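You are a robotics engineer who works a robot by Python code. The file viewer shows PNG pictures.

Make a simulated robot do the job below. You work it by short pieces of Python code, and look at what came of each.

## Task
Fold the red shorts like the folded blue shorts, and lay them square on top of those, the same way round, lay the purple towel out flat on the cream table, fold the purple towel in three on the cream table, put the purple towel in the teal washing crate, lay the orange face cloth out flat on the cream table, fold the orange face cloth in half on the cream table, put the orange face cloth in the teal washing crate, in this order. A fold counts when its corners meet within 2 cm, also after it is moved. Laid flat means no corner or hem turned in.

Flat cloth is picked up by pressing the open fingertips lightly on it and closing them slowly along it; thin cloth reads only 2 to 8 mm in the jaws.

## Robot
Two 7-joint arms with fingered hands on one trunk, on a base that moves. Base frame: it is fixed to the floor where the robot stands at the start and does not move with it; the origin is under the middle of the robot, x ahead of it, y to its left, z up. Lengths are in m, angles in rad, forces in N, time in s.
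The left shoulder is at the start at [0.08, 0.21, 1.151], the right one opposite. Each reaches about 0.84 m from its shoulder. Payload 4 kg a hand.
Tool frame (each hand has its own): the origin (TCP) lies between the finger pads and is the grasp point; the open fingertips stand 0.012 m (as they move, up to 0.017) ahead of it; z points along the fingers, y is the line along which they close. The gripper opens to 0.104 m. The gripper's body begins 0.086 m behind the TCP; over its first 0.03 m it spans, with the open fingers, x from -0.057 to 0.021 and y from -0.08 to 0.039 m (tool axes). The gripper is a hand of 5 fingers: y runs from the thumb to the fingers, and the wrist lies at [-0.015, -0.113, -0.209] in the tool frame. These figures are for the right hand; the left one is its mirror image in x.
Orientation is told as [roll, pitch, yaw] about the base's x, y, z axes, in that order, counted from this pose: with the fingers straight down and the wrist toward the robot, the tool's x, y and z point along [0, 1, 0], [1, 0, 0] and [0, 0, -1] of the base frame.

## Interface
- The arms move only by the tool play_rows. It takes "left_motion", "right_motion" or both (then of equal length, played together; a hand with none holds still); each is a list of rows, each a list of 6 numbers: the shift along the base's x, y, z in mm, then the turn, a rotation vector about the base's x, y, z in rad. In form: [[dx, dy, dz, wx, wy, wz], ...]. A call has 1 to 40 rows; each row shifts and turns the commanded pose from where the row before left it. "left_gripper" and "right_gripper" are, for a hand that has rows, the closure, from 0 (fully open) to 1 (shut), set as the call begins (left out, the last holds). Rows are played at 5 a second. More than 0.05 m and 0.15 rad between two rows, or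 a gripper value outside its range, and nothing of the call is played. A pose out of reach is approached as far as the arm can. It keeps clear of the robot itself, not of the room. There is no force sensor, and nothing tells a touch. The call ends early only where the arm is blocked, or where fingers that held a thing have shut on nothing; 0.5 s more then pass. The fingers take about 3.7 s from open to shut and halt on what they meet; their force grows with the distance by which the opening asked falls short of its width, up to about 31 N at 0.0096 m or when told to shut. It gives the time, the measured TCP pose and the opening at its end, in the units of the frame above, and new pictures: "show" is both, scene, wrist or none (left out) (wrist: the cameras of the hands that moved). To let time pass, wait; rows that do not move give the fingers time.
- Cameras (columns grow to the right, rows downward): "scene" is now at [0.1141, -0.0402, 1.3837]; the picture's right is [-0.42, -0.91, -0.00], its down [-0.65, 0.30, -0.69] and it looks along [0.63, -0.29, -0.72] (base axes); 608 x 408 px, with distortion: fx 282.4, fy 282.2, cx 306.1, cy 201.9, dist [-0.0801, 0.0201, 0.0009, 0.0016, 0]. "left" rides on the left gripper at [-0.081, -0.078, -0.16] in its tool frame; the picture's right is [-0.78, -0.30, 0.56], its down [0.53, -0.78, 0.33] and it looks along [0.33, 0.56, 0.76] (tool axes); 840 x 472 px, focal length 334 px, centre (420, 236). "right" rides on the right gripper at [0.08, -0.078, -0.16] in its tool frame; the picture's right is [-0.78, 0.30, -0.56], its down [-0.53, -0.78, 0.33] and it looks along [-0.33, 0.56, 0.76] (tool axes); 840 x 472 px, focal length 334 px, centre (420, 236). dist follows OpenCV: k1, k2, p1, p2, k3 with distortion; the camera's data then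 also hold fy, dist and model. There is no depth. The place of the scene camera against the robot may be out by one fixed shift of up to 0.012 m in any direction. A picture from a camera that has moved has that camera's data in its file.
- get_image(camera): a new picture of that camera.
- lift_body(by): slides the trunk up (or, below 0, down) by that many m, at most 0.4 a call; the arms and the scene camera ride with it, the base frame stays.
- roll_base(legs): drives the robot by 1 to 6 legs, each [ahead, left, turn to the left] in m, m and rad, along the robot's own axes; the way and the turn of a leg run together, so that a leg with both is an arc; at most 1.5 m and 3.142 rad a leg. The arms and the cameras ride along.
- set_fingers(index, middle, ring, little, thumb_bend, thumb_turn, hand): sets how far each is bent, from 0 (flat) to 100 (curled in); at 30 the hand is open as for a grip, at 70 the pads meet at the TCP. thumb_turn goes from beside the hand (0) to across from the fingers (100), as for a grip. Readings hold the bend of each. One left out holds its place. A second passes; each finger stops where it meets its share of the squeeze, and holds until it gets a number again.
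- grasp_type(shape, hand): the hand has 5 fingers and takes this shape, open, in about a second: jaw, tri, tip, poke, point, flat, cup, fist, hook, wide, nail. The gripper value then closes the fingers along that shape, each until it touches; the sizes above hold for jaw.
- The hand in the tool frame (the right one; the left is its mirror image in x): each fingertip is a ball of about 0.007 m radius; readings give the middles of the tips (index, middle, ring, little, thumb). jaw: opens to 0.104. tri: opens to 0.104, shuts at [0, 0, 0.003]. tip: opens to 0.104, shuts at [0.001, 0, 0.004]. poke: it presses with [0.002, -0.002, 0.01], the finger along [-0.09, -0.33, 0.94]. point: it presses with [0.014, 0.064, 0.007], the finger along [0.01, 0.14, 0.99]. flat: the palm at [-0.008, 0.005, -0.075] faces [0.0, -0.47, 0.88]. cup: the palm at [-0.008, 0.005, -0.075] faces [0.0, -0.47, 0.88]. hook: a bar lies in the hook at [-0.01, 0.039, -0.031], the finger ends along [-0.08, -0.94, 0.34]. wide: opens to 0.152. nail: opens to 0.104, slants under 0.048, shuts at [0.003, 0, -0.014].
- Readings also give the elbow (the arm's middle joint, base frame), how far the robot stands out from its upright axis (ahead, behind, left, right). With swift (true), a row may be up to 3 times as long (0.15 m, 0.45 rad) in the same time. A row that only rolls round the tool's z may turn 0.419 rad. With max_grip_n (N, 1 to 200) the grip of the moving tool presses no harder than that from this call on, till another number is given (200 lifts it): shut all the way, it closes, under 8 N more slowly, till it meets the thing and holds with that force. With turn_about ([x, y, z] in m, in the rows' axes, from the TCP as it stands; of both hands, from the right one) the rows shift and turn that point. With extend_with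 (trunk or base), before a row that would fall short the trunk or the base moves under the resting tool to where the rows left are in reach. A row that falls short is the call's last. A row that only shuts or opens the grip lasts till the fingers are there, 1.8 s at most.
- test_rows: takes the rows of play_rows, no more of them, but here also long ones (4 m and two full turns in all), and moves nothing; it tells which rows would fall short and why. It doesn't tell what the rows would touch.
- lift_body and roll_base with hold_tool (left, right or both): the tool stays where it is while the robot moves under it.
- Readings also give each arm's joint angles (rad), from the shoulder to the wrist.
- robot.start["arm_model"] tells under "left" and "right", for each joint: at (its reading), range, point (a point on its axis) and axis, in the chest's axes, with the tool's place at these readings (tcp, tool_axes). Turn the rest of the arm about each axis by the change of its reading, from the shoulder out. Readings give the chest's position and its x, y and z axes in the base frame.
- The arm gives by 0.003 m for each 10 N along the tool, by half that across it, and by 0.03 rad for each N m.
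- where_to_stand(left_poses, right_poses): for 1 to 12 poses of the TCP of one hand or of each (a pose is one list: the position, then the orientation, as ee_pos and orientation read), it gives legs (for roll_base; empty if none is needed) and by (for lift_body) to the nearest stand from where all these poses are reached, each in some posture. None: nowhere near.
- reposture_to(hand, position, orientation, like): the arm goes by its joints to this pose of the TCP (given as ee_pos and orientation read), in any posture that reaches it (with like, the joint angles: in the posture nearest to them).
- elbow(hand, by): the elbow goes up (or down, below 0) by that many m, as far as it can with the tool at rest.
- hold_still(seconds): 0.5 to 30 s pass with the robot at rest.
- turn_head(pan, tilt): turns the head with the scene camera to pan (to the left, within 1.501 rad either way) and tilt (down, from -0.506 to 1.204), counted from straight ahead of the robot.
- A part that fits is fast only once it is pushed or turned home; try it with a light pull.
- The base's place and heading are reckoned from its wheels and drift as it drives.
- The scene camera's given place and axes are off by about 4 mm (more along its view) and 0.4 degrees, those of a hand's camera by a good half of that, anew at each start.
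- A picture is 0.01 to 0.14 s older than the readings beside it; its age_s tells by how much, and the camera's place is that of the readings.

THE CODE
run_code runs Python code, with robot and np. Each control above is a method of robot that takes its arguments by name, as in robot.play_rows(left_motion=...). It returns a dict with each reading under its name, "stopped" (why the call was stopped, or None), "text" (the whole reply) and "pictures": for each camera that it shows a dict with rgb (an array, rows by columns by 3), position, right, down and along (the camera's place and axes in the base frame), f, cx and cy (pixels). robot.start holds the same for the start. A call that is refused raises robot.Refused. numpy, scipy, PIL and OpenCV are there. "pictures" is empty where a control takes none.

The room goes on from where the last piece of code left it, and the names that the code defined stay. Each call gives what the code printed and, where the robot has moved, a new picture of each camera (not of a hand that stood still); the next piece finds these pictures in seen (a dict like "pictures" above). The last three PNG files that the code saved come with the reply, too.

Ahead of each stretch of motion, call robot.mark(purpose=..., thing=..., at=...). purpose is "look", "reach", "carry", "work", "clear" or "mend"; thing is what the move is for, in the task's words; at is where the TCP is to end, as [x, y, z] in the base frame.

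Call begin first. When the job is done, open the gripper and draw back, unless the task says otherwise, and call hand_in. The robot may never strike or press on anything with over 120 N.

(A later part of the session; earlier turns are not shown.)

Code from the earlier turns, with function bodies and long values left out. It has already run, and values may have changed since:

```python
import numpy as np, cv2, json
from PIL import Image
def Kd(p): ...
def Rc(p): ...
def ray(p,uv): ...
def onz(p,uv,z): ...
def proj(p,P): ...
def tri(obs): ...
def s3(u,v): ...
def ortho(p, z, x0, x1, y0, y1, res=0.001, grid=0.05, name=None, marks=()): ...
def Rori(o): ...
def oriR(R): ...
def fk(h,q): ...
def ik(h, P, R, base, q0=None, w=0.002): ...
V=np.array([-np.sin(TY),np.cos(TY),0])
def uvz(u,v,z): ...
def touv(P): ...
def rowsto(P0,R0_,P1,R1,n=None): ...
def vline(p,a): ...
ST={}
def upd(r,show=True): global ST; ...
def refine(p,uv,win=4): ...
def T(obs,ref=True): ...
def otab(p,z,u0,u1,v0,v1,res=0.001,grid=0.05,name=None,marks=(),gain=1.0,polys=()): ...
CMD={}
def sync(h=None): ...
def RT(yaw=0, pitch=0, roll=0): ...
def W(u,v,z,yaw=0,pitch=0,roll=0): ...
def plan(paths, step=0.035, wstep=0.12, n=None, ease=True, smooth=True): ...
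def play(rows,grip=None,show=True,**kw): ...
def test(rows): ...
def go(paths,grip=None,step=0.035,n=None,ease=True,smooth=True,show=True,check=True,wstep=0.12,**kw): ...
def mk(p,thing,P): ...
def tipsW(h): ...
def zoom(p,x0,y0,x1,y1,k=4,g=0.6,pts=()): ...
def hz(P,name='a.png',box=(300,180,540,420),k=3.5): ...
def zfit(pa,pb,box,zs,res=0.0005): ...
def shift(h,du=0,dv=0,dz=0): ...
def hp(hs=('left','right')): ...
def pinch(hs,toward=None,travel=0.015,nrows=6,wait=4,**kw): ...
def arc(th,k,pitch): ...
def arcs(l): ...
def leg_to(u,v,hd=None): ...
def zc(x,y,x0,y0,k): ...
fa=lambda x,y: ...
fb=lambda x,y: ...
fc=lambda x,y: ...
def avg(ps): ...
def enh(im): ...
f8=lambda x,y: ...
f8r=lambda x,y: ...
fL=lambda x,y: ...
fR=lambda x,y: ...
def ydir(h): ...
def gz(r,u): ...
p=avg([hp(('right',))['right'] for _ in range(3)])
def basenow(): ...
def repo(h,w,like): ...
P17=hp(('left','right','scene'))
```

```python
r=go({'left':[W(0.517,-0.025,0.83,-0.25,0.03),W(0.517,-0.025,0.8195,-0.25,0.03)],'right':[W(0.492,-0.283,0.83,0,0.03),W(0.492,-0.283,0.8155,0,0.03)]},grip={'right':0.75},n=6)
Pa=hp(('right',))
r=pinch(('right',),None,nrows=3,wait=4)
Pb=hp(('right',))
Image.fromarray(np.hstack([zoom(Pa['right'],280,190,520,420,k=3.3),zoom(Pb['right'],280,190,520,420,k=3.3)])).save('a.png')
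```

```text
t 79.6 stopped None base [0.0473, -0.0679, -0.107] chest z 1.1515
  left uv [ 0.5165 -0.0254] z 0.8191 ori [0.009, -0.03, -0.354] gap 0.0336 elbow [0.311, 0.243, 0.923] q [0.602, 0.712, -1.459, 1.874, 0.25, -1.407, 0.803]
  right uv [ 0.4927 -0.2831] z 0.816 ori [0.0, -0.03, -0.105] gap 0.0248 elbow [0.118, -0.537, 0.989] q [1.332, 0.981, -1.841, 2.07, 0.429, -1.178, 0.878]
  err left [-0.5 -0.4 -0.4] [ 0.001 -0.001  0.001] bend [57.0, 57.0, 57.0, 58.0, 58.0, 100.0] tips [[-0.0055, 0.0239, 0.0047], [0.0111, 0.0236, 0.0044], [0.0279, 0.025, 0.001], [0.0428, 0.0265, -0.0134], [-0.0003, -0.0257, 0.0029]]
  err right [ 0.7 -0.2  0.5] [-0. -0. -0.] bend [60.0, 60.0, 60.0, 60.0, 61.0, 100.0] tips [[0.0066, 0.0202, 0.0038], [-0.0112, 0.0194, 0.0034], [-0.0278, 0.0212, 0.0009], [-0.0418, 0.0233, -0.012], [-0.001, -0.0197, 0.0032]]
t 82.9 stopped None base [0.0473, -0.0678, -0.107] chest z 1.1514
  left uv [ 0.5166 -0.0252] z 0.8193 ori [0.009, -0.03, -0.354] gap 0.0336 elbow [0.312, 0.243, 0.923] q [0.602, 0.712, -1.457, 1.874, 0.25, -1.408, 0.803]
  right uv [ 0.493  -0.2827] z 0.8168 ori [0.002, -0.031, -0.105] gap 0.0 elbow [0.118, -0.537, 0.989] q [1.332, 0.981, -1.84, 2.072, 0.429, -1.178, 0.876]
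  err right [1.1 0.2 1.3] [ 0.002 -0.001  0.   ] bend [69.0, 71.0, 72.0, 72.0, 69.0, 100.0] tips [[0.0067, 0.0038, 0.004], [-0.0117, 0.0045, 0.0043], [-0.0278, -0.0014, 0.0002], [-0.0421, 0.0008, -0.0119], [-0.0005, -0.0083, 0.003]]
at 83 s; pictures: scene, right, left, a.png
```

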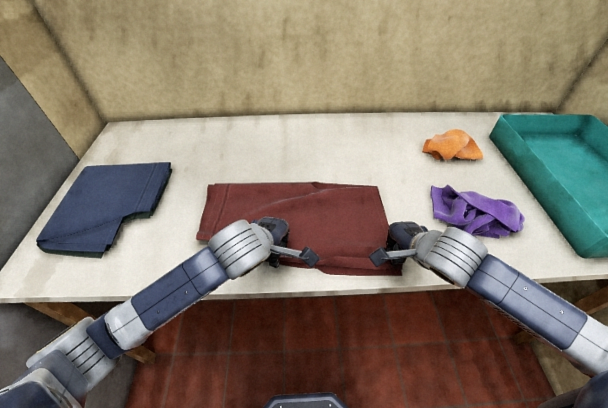

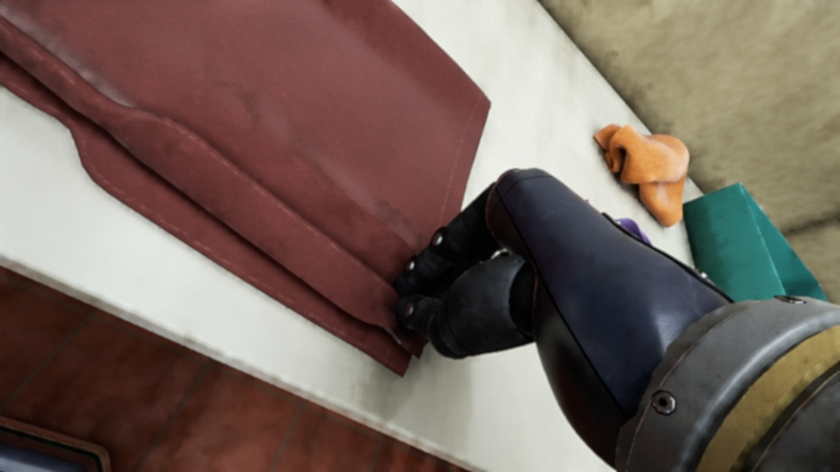

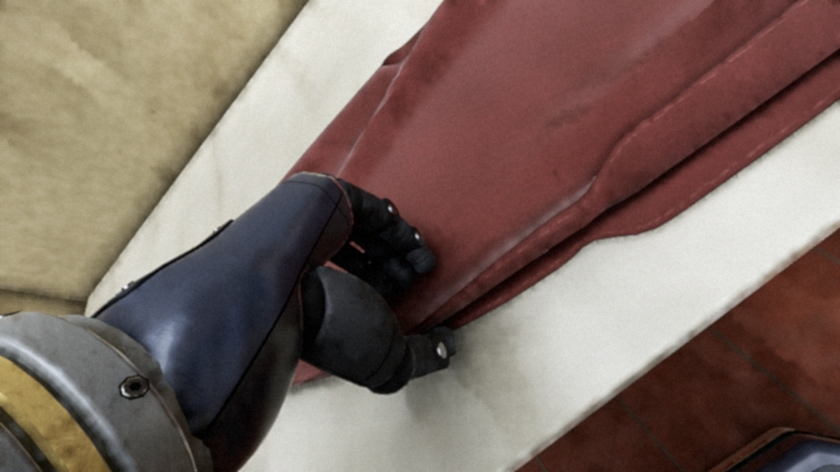

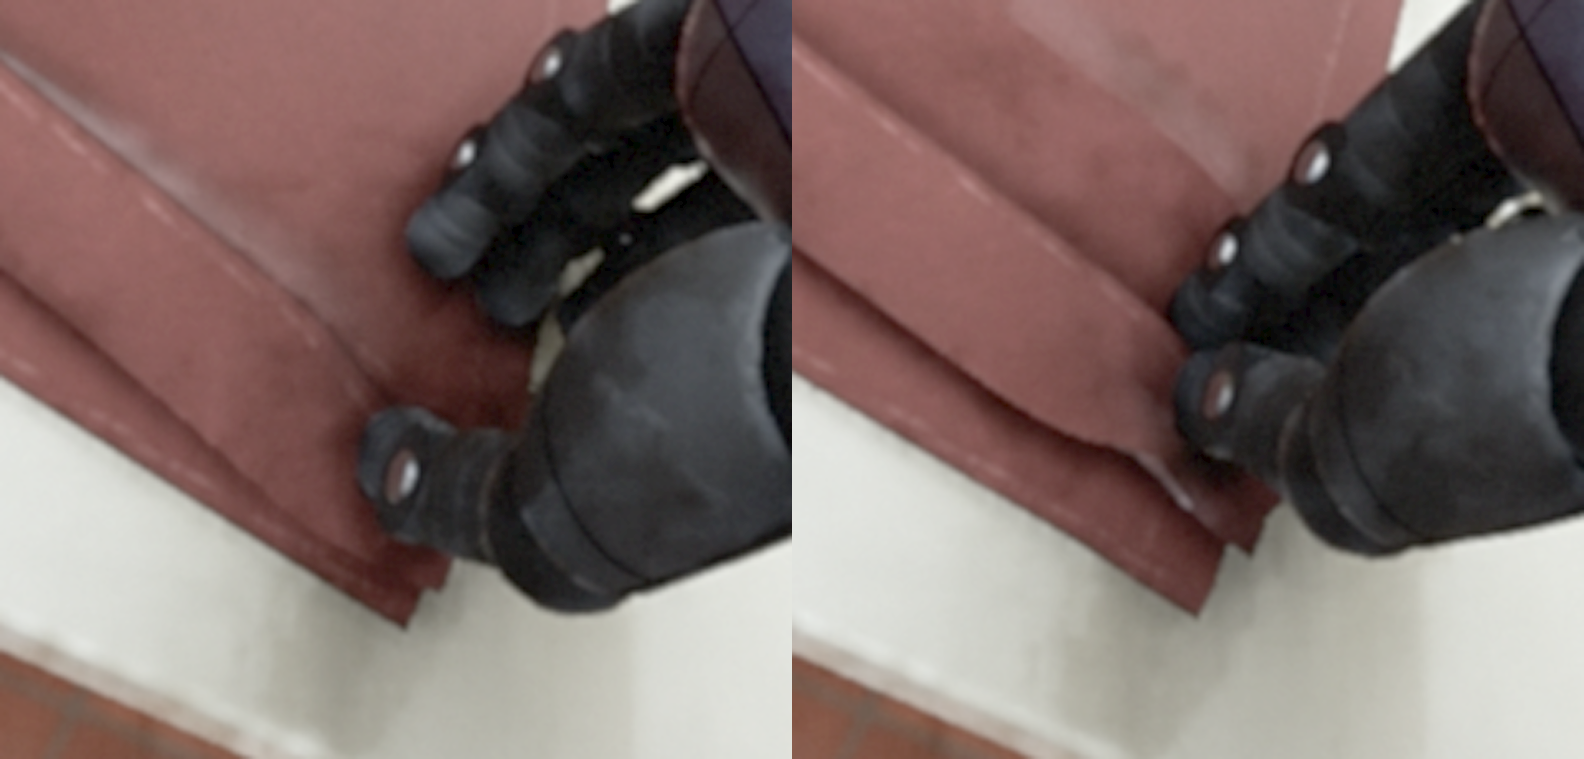

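```python
r=go({'left':[W(0.507,-0.0225,0.819,-0.25,0.03),W(0.495,-0.02,0.819,-0.25,0.03)],'right':[W(0.485,-0.283,0.828,0,0.1),W(0.47,-0.283,0.832,0,0.2)]},step=0.01)
Pb=hp();hz(Pb,box=(280,170,560,420),k=3)
```

```text
t 85.0 stopped None base [0.0473, -0.0678, -0.107] chest z 1.1513
  left uv [ 0.4947 -0.0203] z 0.8187 ori [0.009, -0.03, -0.354] gap 0.0336 elbow [0.298, 0.251, 0.918] q [0.674, 0.681, -1.532, 1.951, 0.213, -1.435, 0.819]
  right uv [ 0.4706 -0.2836] z 0.8312 ori [0.003, -0.199, -0.105] gap 0.0 elbow [0.059, -0.528, 0.982] q [1.573, 0.941, -2.051, 2.224, 0.154, -1.056, 0.937]
  err left [-0.3 -0.2 -0.3] [ 0.001 -0.001  0.001] bend [57.0, 57.0, 57.0, 58.0, 58.0, 100.0] tips [[-0.0055, 0.0239, 0.0047], [0.0111, 0.0236, 0.0044], [0.0279, 0.025, 0.001], [0.0428, 0.0265, -0.0134], [-0.0003, -0.0257, 0.0029]]
  err right [ 0.5 -0.7 -0.8] [0.003 0.001 0.001] bend [67.0, 71.0, 72.0, 72.0, 70.0, 100.0] tips [[0.0065, 0.0049, 0.0054], [-0.0118, 0.0026, 0.0035], [-0.0278, -0.0014, 0.0002], [-0.0421, 0.0008, -0.0119], [0.0006, -0.0056, 0.0024]]
at 85 s; pictures: scene, right, left, a.png
```

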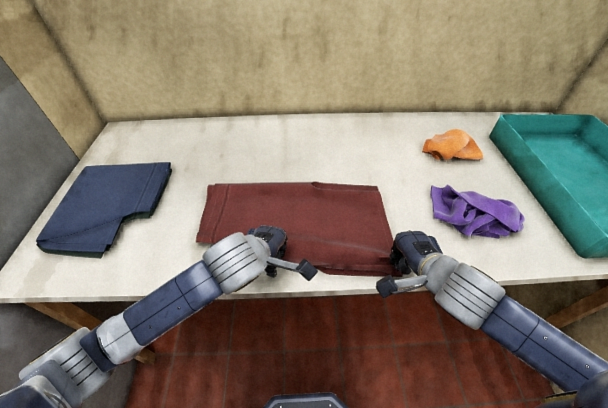

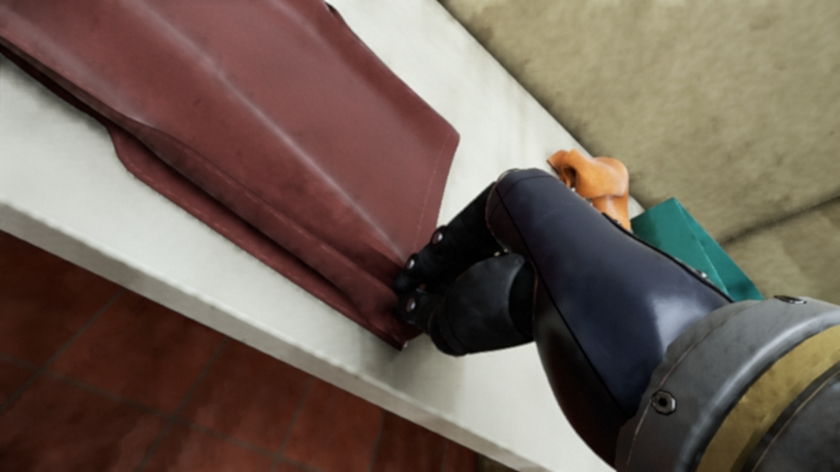

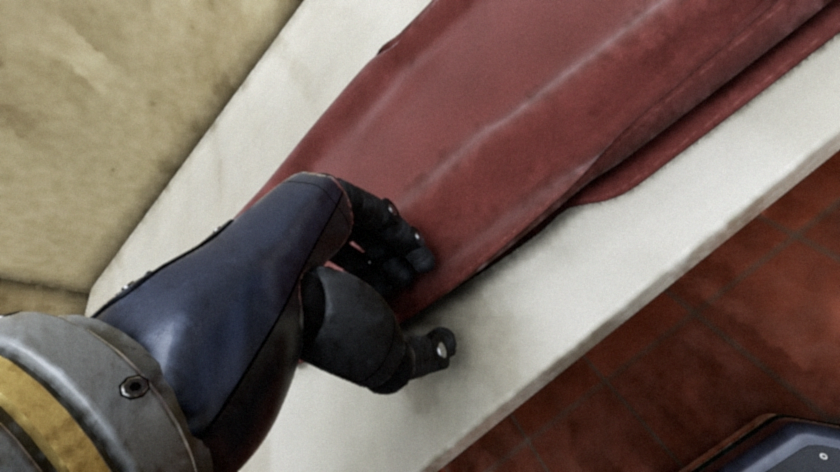

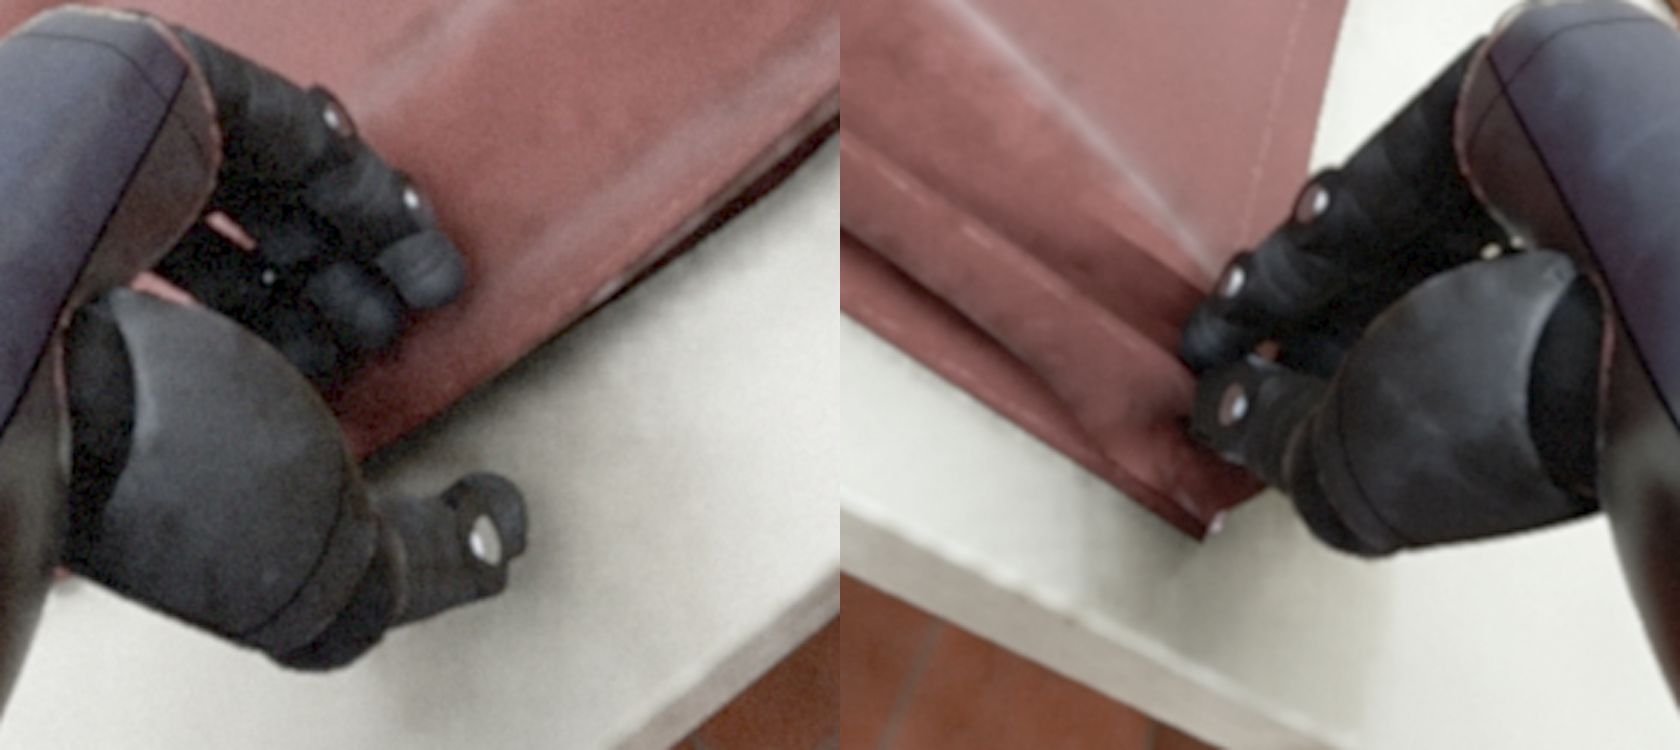

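```python
Pc=hp(('left','right','scene'))
otab(Pc['scene'],0.81,0.38,0.85,-0.45,0.3,res=0.0006,gain=1.4,name='a.png')
Image.fromarray(np.hstack([otab(Pc['left'],0.808,0.42,0.82,-0.2,0.1,res=0.0005,gain=1.5),otab(Pc['right'],0.808,0.42,0.82,-0.35,-0.0,res=0.0005,gain=1.5)])).save('b.png')
print({h:(touv(CMD[h][0]),CMD[h][0][2]) for h in CMD})
```

```text
{'left': (array([ 0.495, -0.02 ]), np.float64(0.819)), 'right': (array([ 0.47 , -0.283]), np.float64(0.8319999999999999))}
at 85 s; pictures: a.png, b.png
```

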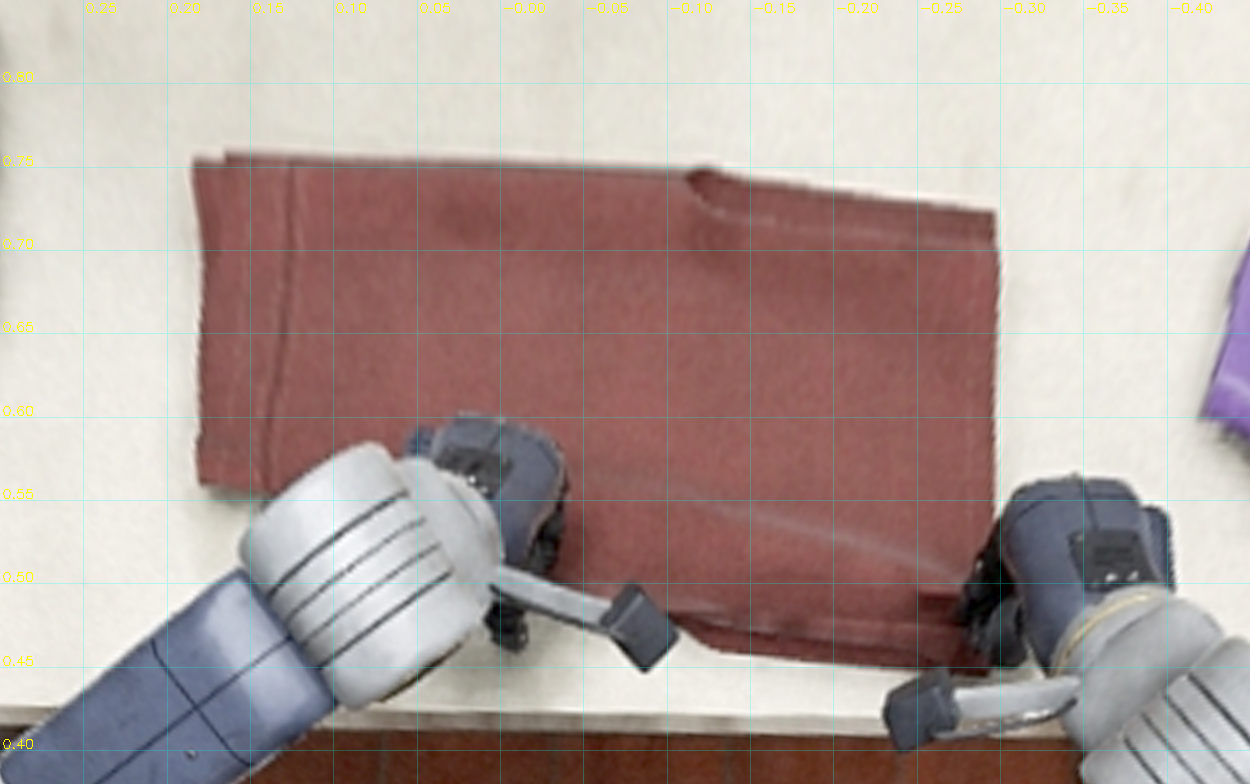

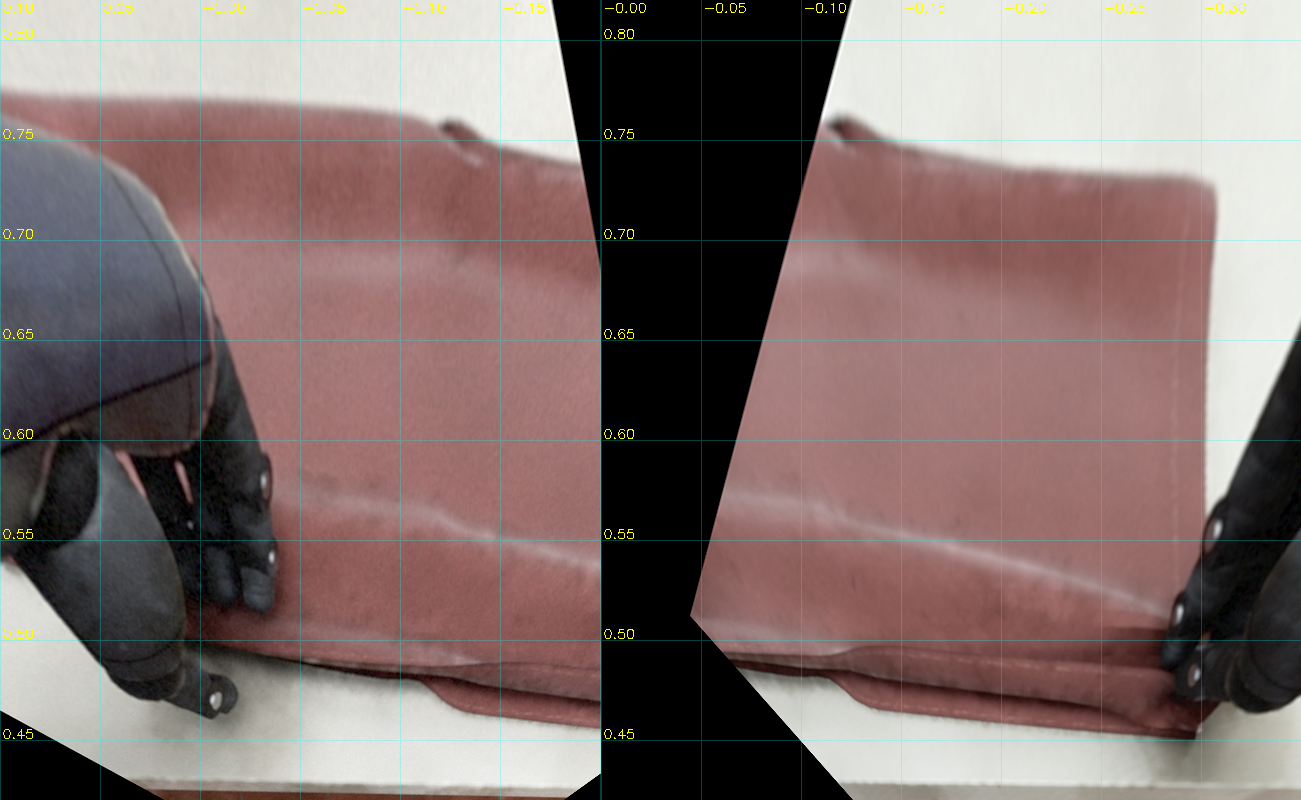

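```python
r=play({'right':[[0]*6]*4},{'right':0.75},show=False)
r=go({'right':[W(0.478,-0.275,0.833,0,0.1),W(0.485,-0.265,0.822,0,0.03)]},step=0.01,show=False)
Pa=hp(('right',))
r=go({'left':[W(0.48,-0.016,0.819,-0.25,0.03),W(0.468,-0.013,0.819,-0.25,0.03),W(0.462,-0.012,0.86,-0.25,0.03)],'right':[W(0.445,-0.265,0.8195,0,0.03),W(0.412,-0.265,0.819,0,0.03),W(0.425,-0.275,0.86,0,0.03)]},step=0.012)
Pc=hp(('left','right','scene'))
Image.fromarray(zoom(Pa['right'],200,150,520,420,k=3.3)).save('c.png')
otab(Pc['scene'],0.81,0.38,0.85,-0.45,0.3,res=0.0006,gain=1.4,name='a.png')
Image.fromarray(np.hstack([otab(Pc['left'],0.806,0.42,0.82,-0.2,0.1,res=0.0005,gain=1.5),otab(Pc['right'],0.806,0.42,0.82,-0.35,-0.0,res=0.0005,gain=1.5)])).save('b.png')
```

```text
t 90.7 stopped None base [0.0473, -0.0679, -0.107] chest z 1.151
  left uv [ 0.4618 -0.0125] z 0.8599 ori [0.009, -0.03, -0.356] gap 0.0336 elbow [0.302, 0.253, 0.921] q [0.672, 0.702, -1.496, 2.126, 0.248, -1.611, 0.836]
  right uv [ 0.4254 -0.2755] z 0.8585 ori [0.0, -0.028, -0.103] gap 0.0269 elbow [0.08, -0.541, 0.997] q [1.484, 1.011, -1.888, 2.358, 0.433, -1.335, 0.913]
  err left [-0.3 -0.4 -0.1] [ 0.001 -0.001 -0.001] bend [57.0, 57.0, 57.0, 58.0, 58.0, 100.0] tips [[-0.0055, 0.0239, 0.0047], [0.0111, 0.0236, 0.0044], [0.0279, 0.025, 0.001], [0.0428, 0.0265, -0.0134], [-0.0003, -0.0257, 0.0029]]
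  err right [ 0.4 -0.6 -1.5] [0.    0.002 0.002] bend [60.0, 60.0, 60.0, 60.0, 60.0, 100.0] tips [[0.0055, 0.0201, 0.0042], [-0.0111, 0.0199, 0.0043], [-0.0278, 0.0202, -0.0002], [-0.0426, 0.0221, -0.0113], [-0.0001, -0.0208, 0.0028]]
at 91 s; pictures: scene, right, left, c.png, a.png, b.png
```

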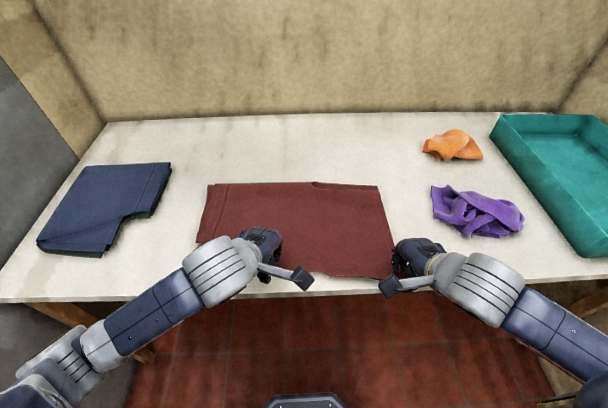

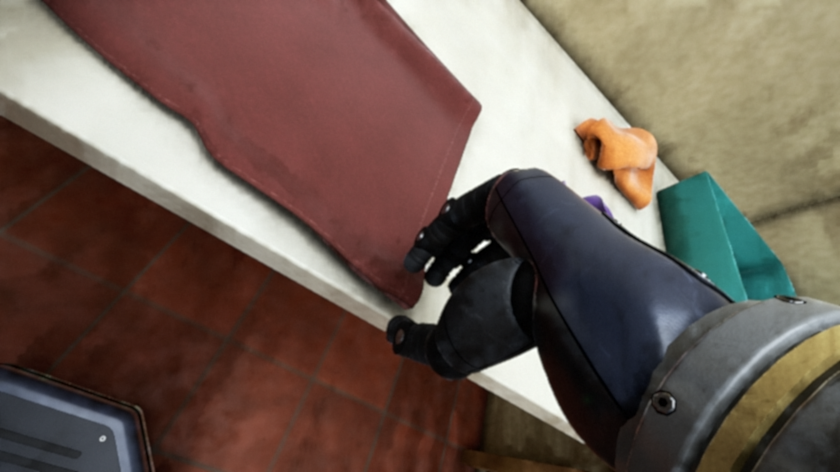

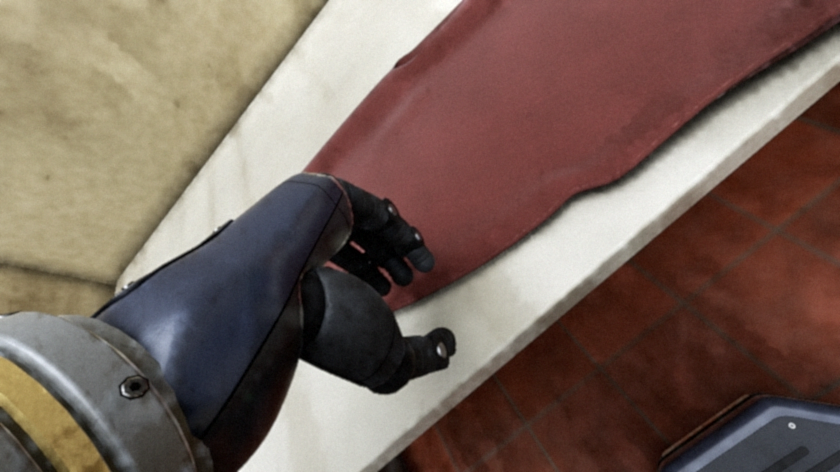

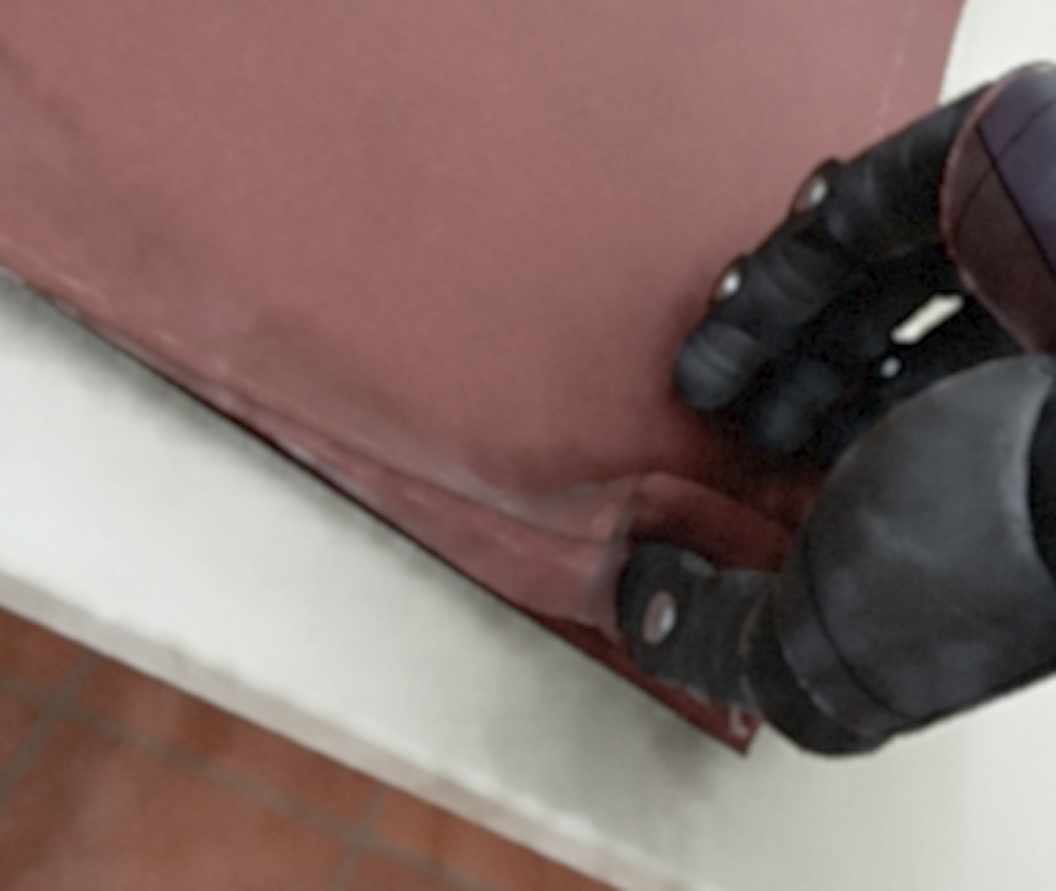

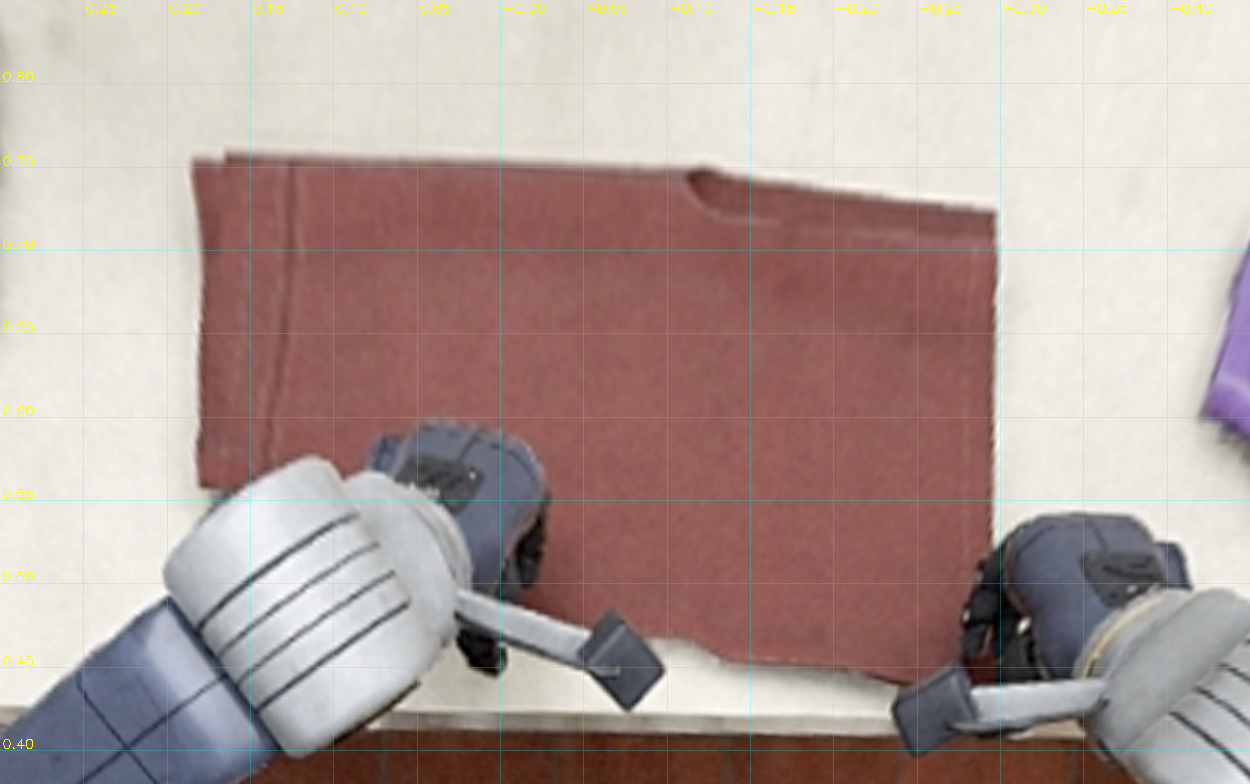

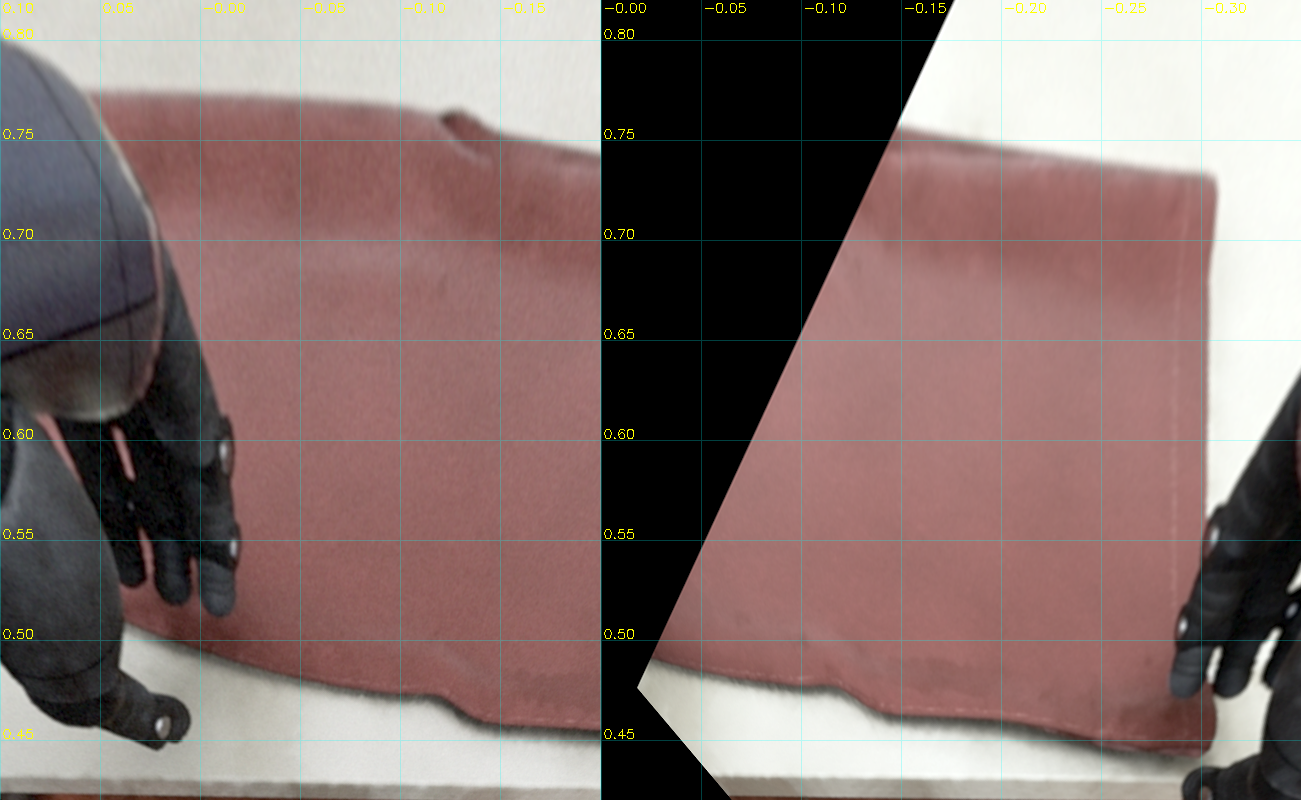

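```python
mk('mend','red shorts',uvz(0.70,-0.29,0.82))
r=go({'right':[W(0.53,-0.35,0.89,0.45,0.15,0.15),W(0.69,-0.375,0.872,1.05,0.25,0.4)],'left':[W(0.51,0.09,0.89,-0.5,0.05),W(0.565,0.19,0.885,-0.75,0.03)]},step=0.04)
P18={h:avg([hp((h,))[h] for _ in range(3)]) for h in('left','right','scene')}
Image.fromarray(zoom(P18['right'],200,110,400,300,k=7,g=0.55)).save('a.png')
otab(P18['scene'],0.808,0.38,0.85,-0.45,0.3,res=0.0006,gain=1.4,name='b.png');
```

```text
t 93.5 stopped None base [0.0473, -0.0678, -0.107] chest z 1.1516
  left uv [0.5638 0.1899] z 0.8851 ori [0.026, -0.021, -0.859] gap 0.0336 elbow [0.261, 0.357, 0.984] q [1.143, 0.998, -1.229, 1.663, 1.248, -1.286, -0.435]
  right uv [ 0.6908 -0.3751] z 0.8708 ori [-0.003, -0.468, 0.89] gap 0.0269 elbow [0.246, -0.519, 1.029] q [0.85, 1.173, -1.197, 0.654, 2.164, -1.229, -1.524]
  err right [ 0.8 -0.1 -1.2] [ 0.001  0.001 -0.004] bend [60.0, 60.0, 60.0, 60.0, 60.0, 100.0] tips [[0.0055, 0.0201, 0.0042], [-0.0111, 0.0199, 0.0043], [-0.0278, 0.0202, -0.0002], [-0.0426, 0.0221, -0.0113], [-0.0001, -0.0208, 0.0028]]
  err left [-1.2  0.1  0.1] [ 0.004 -0.004 -0.004] bend [57.0, 57.0, 57.0, 58.0, 58.0, 100.0] tips [[-0.0055, 0.0239, 0.0047], [0.0111, 0.0236, 0.0044], [0.0279, 0.025, 0.001], [0.0428, 0.0265, -0.0134], [-0.0003, -0.0257, 0.0029]]
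at 94 s; pictures: scene, right, left, a.png, b.png
```

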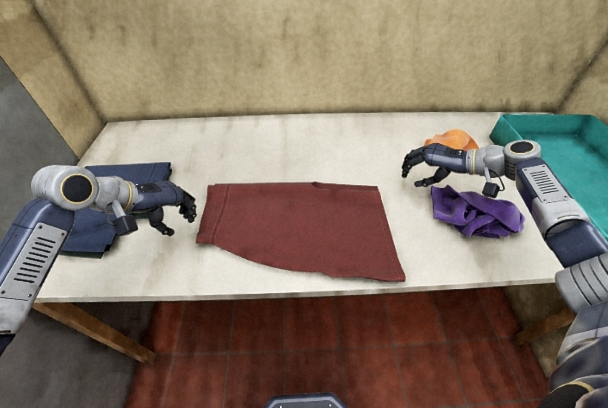

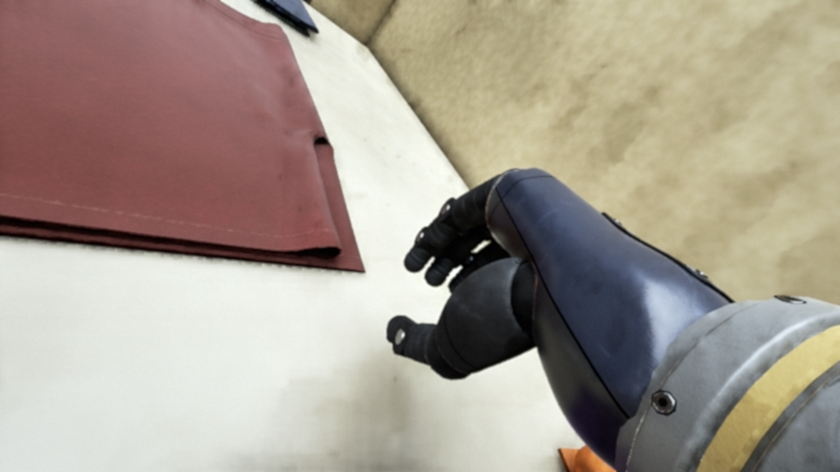

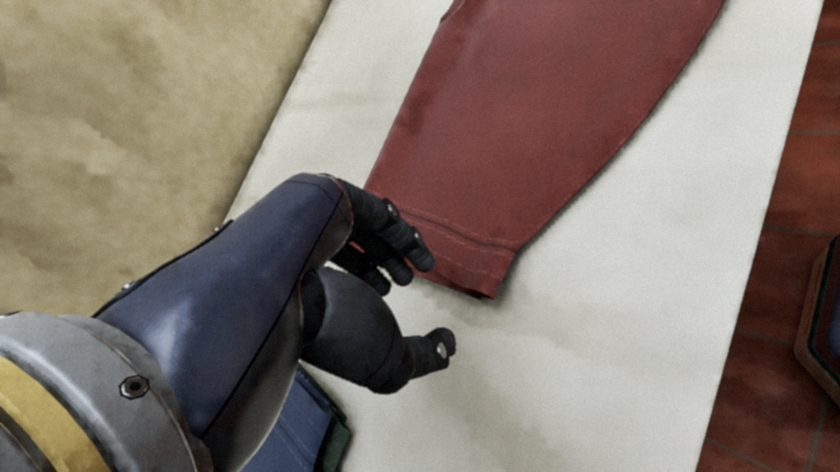

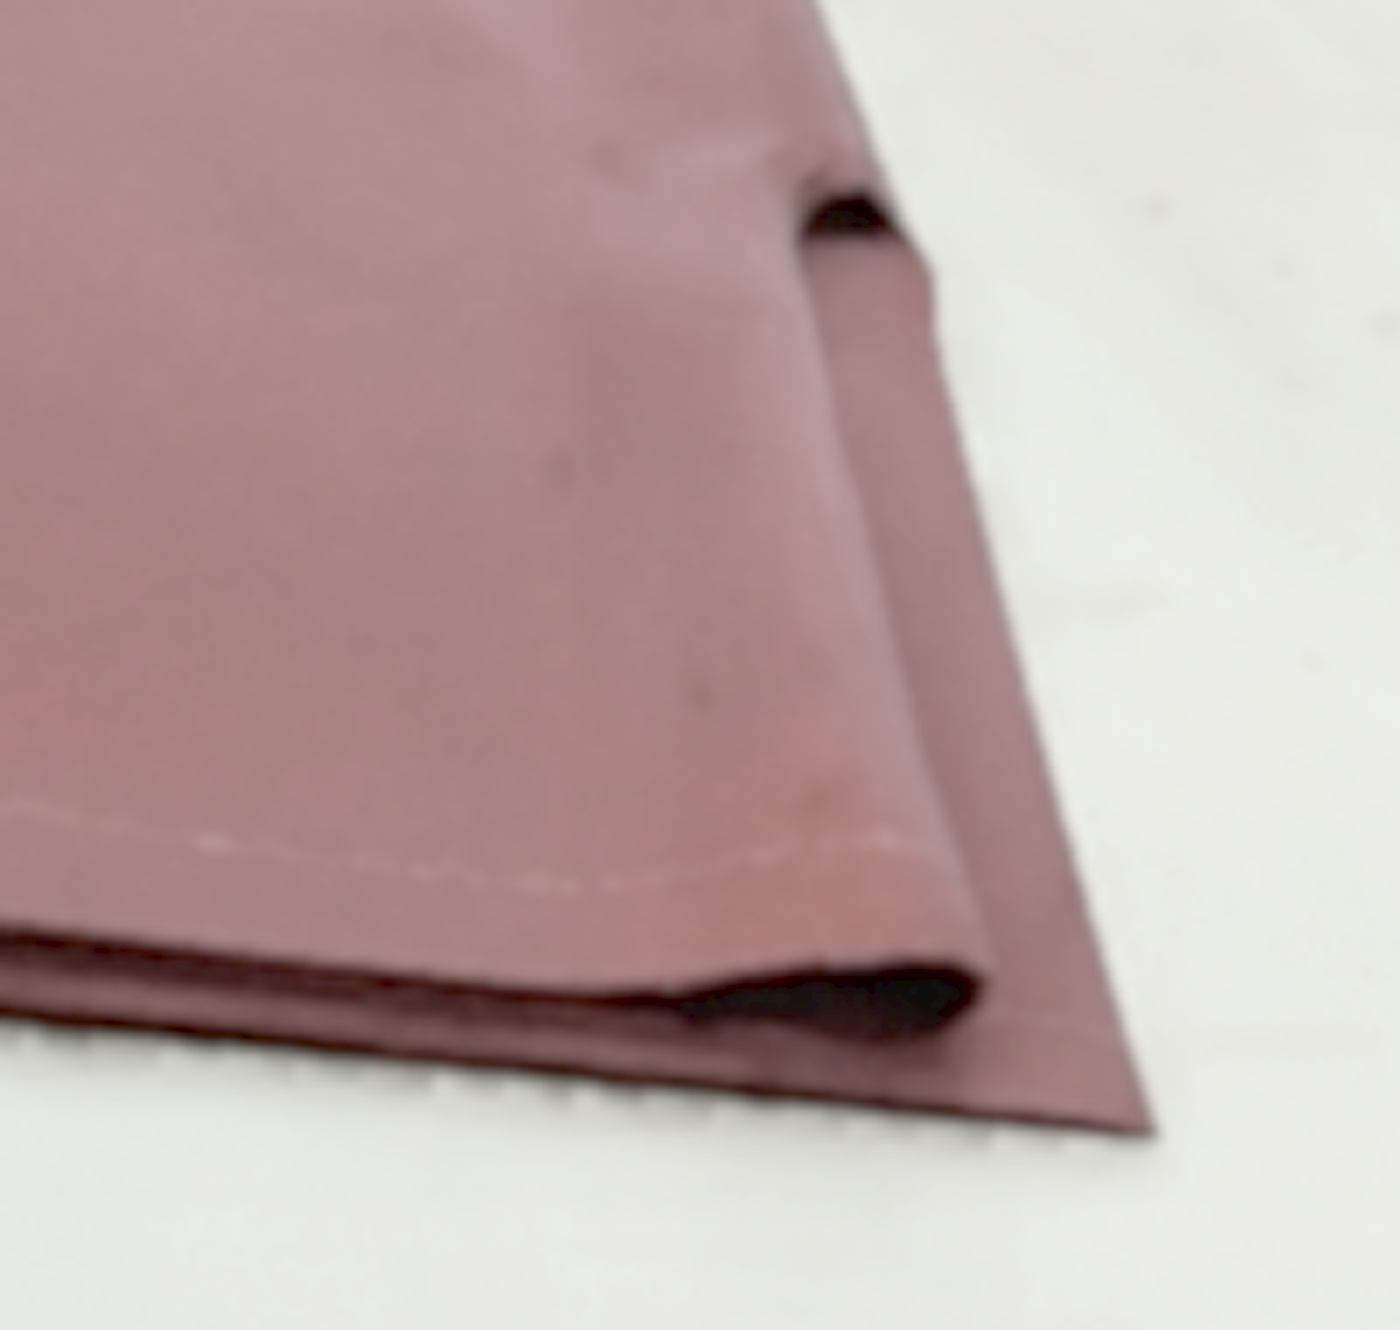

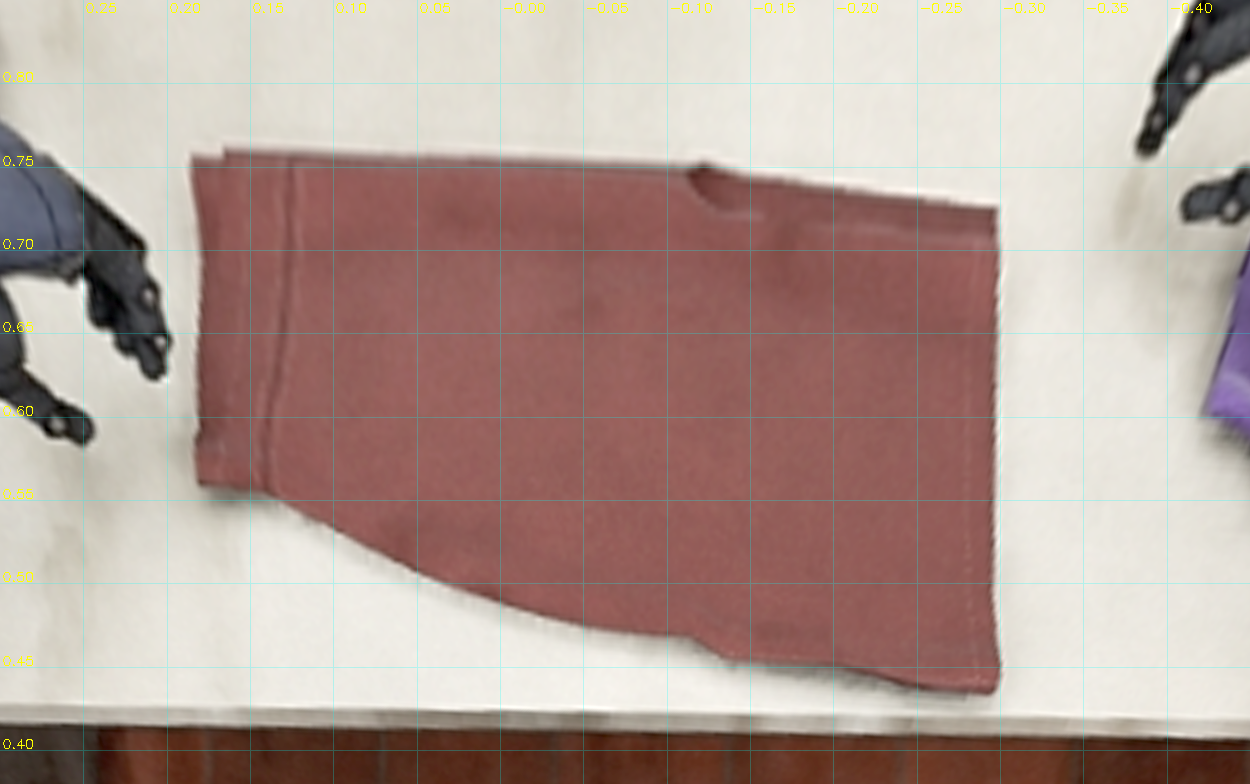

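```python
p=P18['right']
for a in[(1157,1136),(988,985),(900,965),(900,1040)]:
    uv=zc(*a,200,110,7);o,d=ray(p,uv)
    for vv in(-0.299,-0.293):
        t=(vv-np.dot(o,V))/np.dot(d,V);X=o+t*d;print(a,touv(X),X[2].round(4),end=' | ')
    print()
r=go({'right':[W(0.695,-0.32,0.87,0.5,0.15,0.2),W(0.697,-0.277,0.845,0,0.07),W(0.697,-0.277,0.8175,0,0.07)]},grip={'right':0.71},step=0.025)
Pa=hp(('right',));Image.fromarray(zoom(Pa['right'],200,150,520,420,k=3.3)).save('a.png')
otab(Pa['right'],0.805,0.62,0.8,-0.34,-0.1,res=0.0003,gain=1.7,name='b.png');
```

```text
(1157, 1136) [ 0.7387 -0.299 ] 0.7986 | (1157, 1136) [ 0.7463 -0.293 ] 0.7915 | 
(988, 985) [ 0.6982 -0.299 ] 0.8214 | (988, 985) [ 0.7042 -0.293 ] 0.8152 | 
(900, 965) [ 0.6862 -0.299 ] 0.8225 | (900, 965) [ 0.6918 -0.293 ] 0.8164 | 
(900, 1040) [ 0.6933 -0.299 ] 0.8108 | (900, 1040) [ 0.6991 -0.293 ] 0.8041 | 
t 96.4 stopped None base [0.0473, -0.0679, -0.107] chest z 1.1482
  left uv [0.5646 0.1904] z 0.8849 ori [0.026, -0.021, -0.859] gap 0.0336 elbow [0.262, 0.357, 0.982] q [1.138, 1.007, -1.222, 1.663, 1.253, -1.292, -0.429]
  right uv [ 0.6965 -0.2772] z 0.8172 ori [-0.005, -0.068, -0.105] gap 0.0304 elbow [0.301, -0.51, 1.122] q [0.684, 1.461, -1.906, 1.306, 0.908, -0.719, 1.021]
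  err right [-0.5 -0.2 -0.3] [-0.005  0.003 -0.   ] bend [59.0, 59.0, 59.0, 58.0, 58.0, 100.0] tips [[0.0066, 0.0212, 0.0041], [-0.0121, 0.0221, 0.0045], [-0.0264, 0.0219, -0.0002], [-0.0428, 0.0252, -0.0117], [-0.0002, -0.0231, 0.0035]]
at 96 s; pictures: scene, right, a.png, b.png
```

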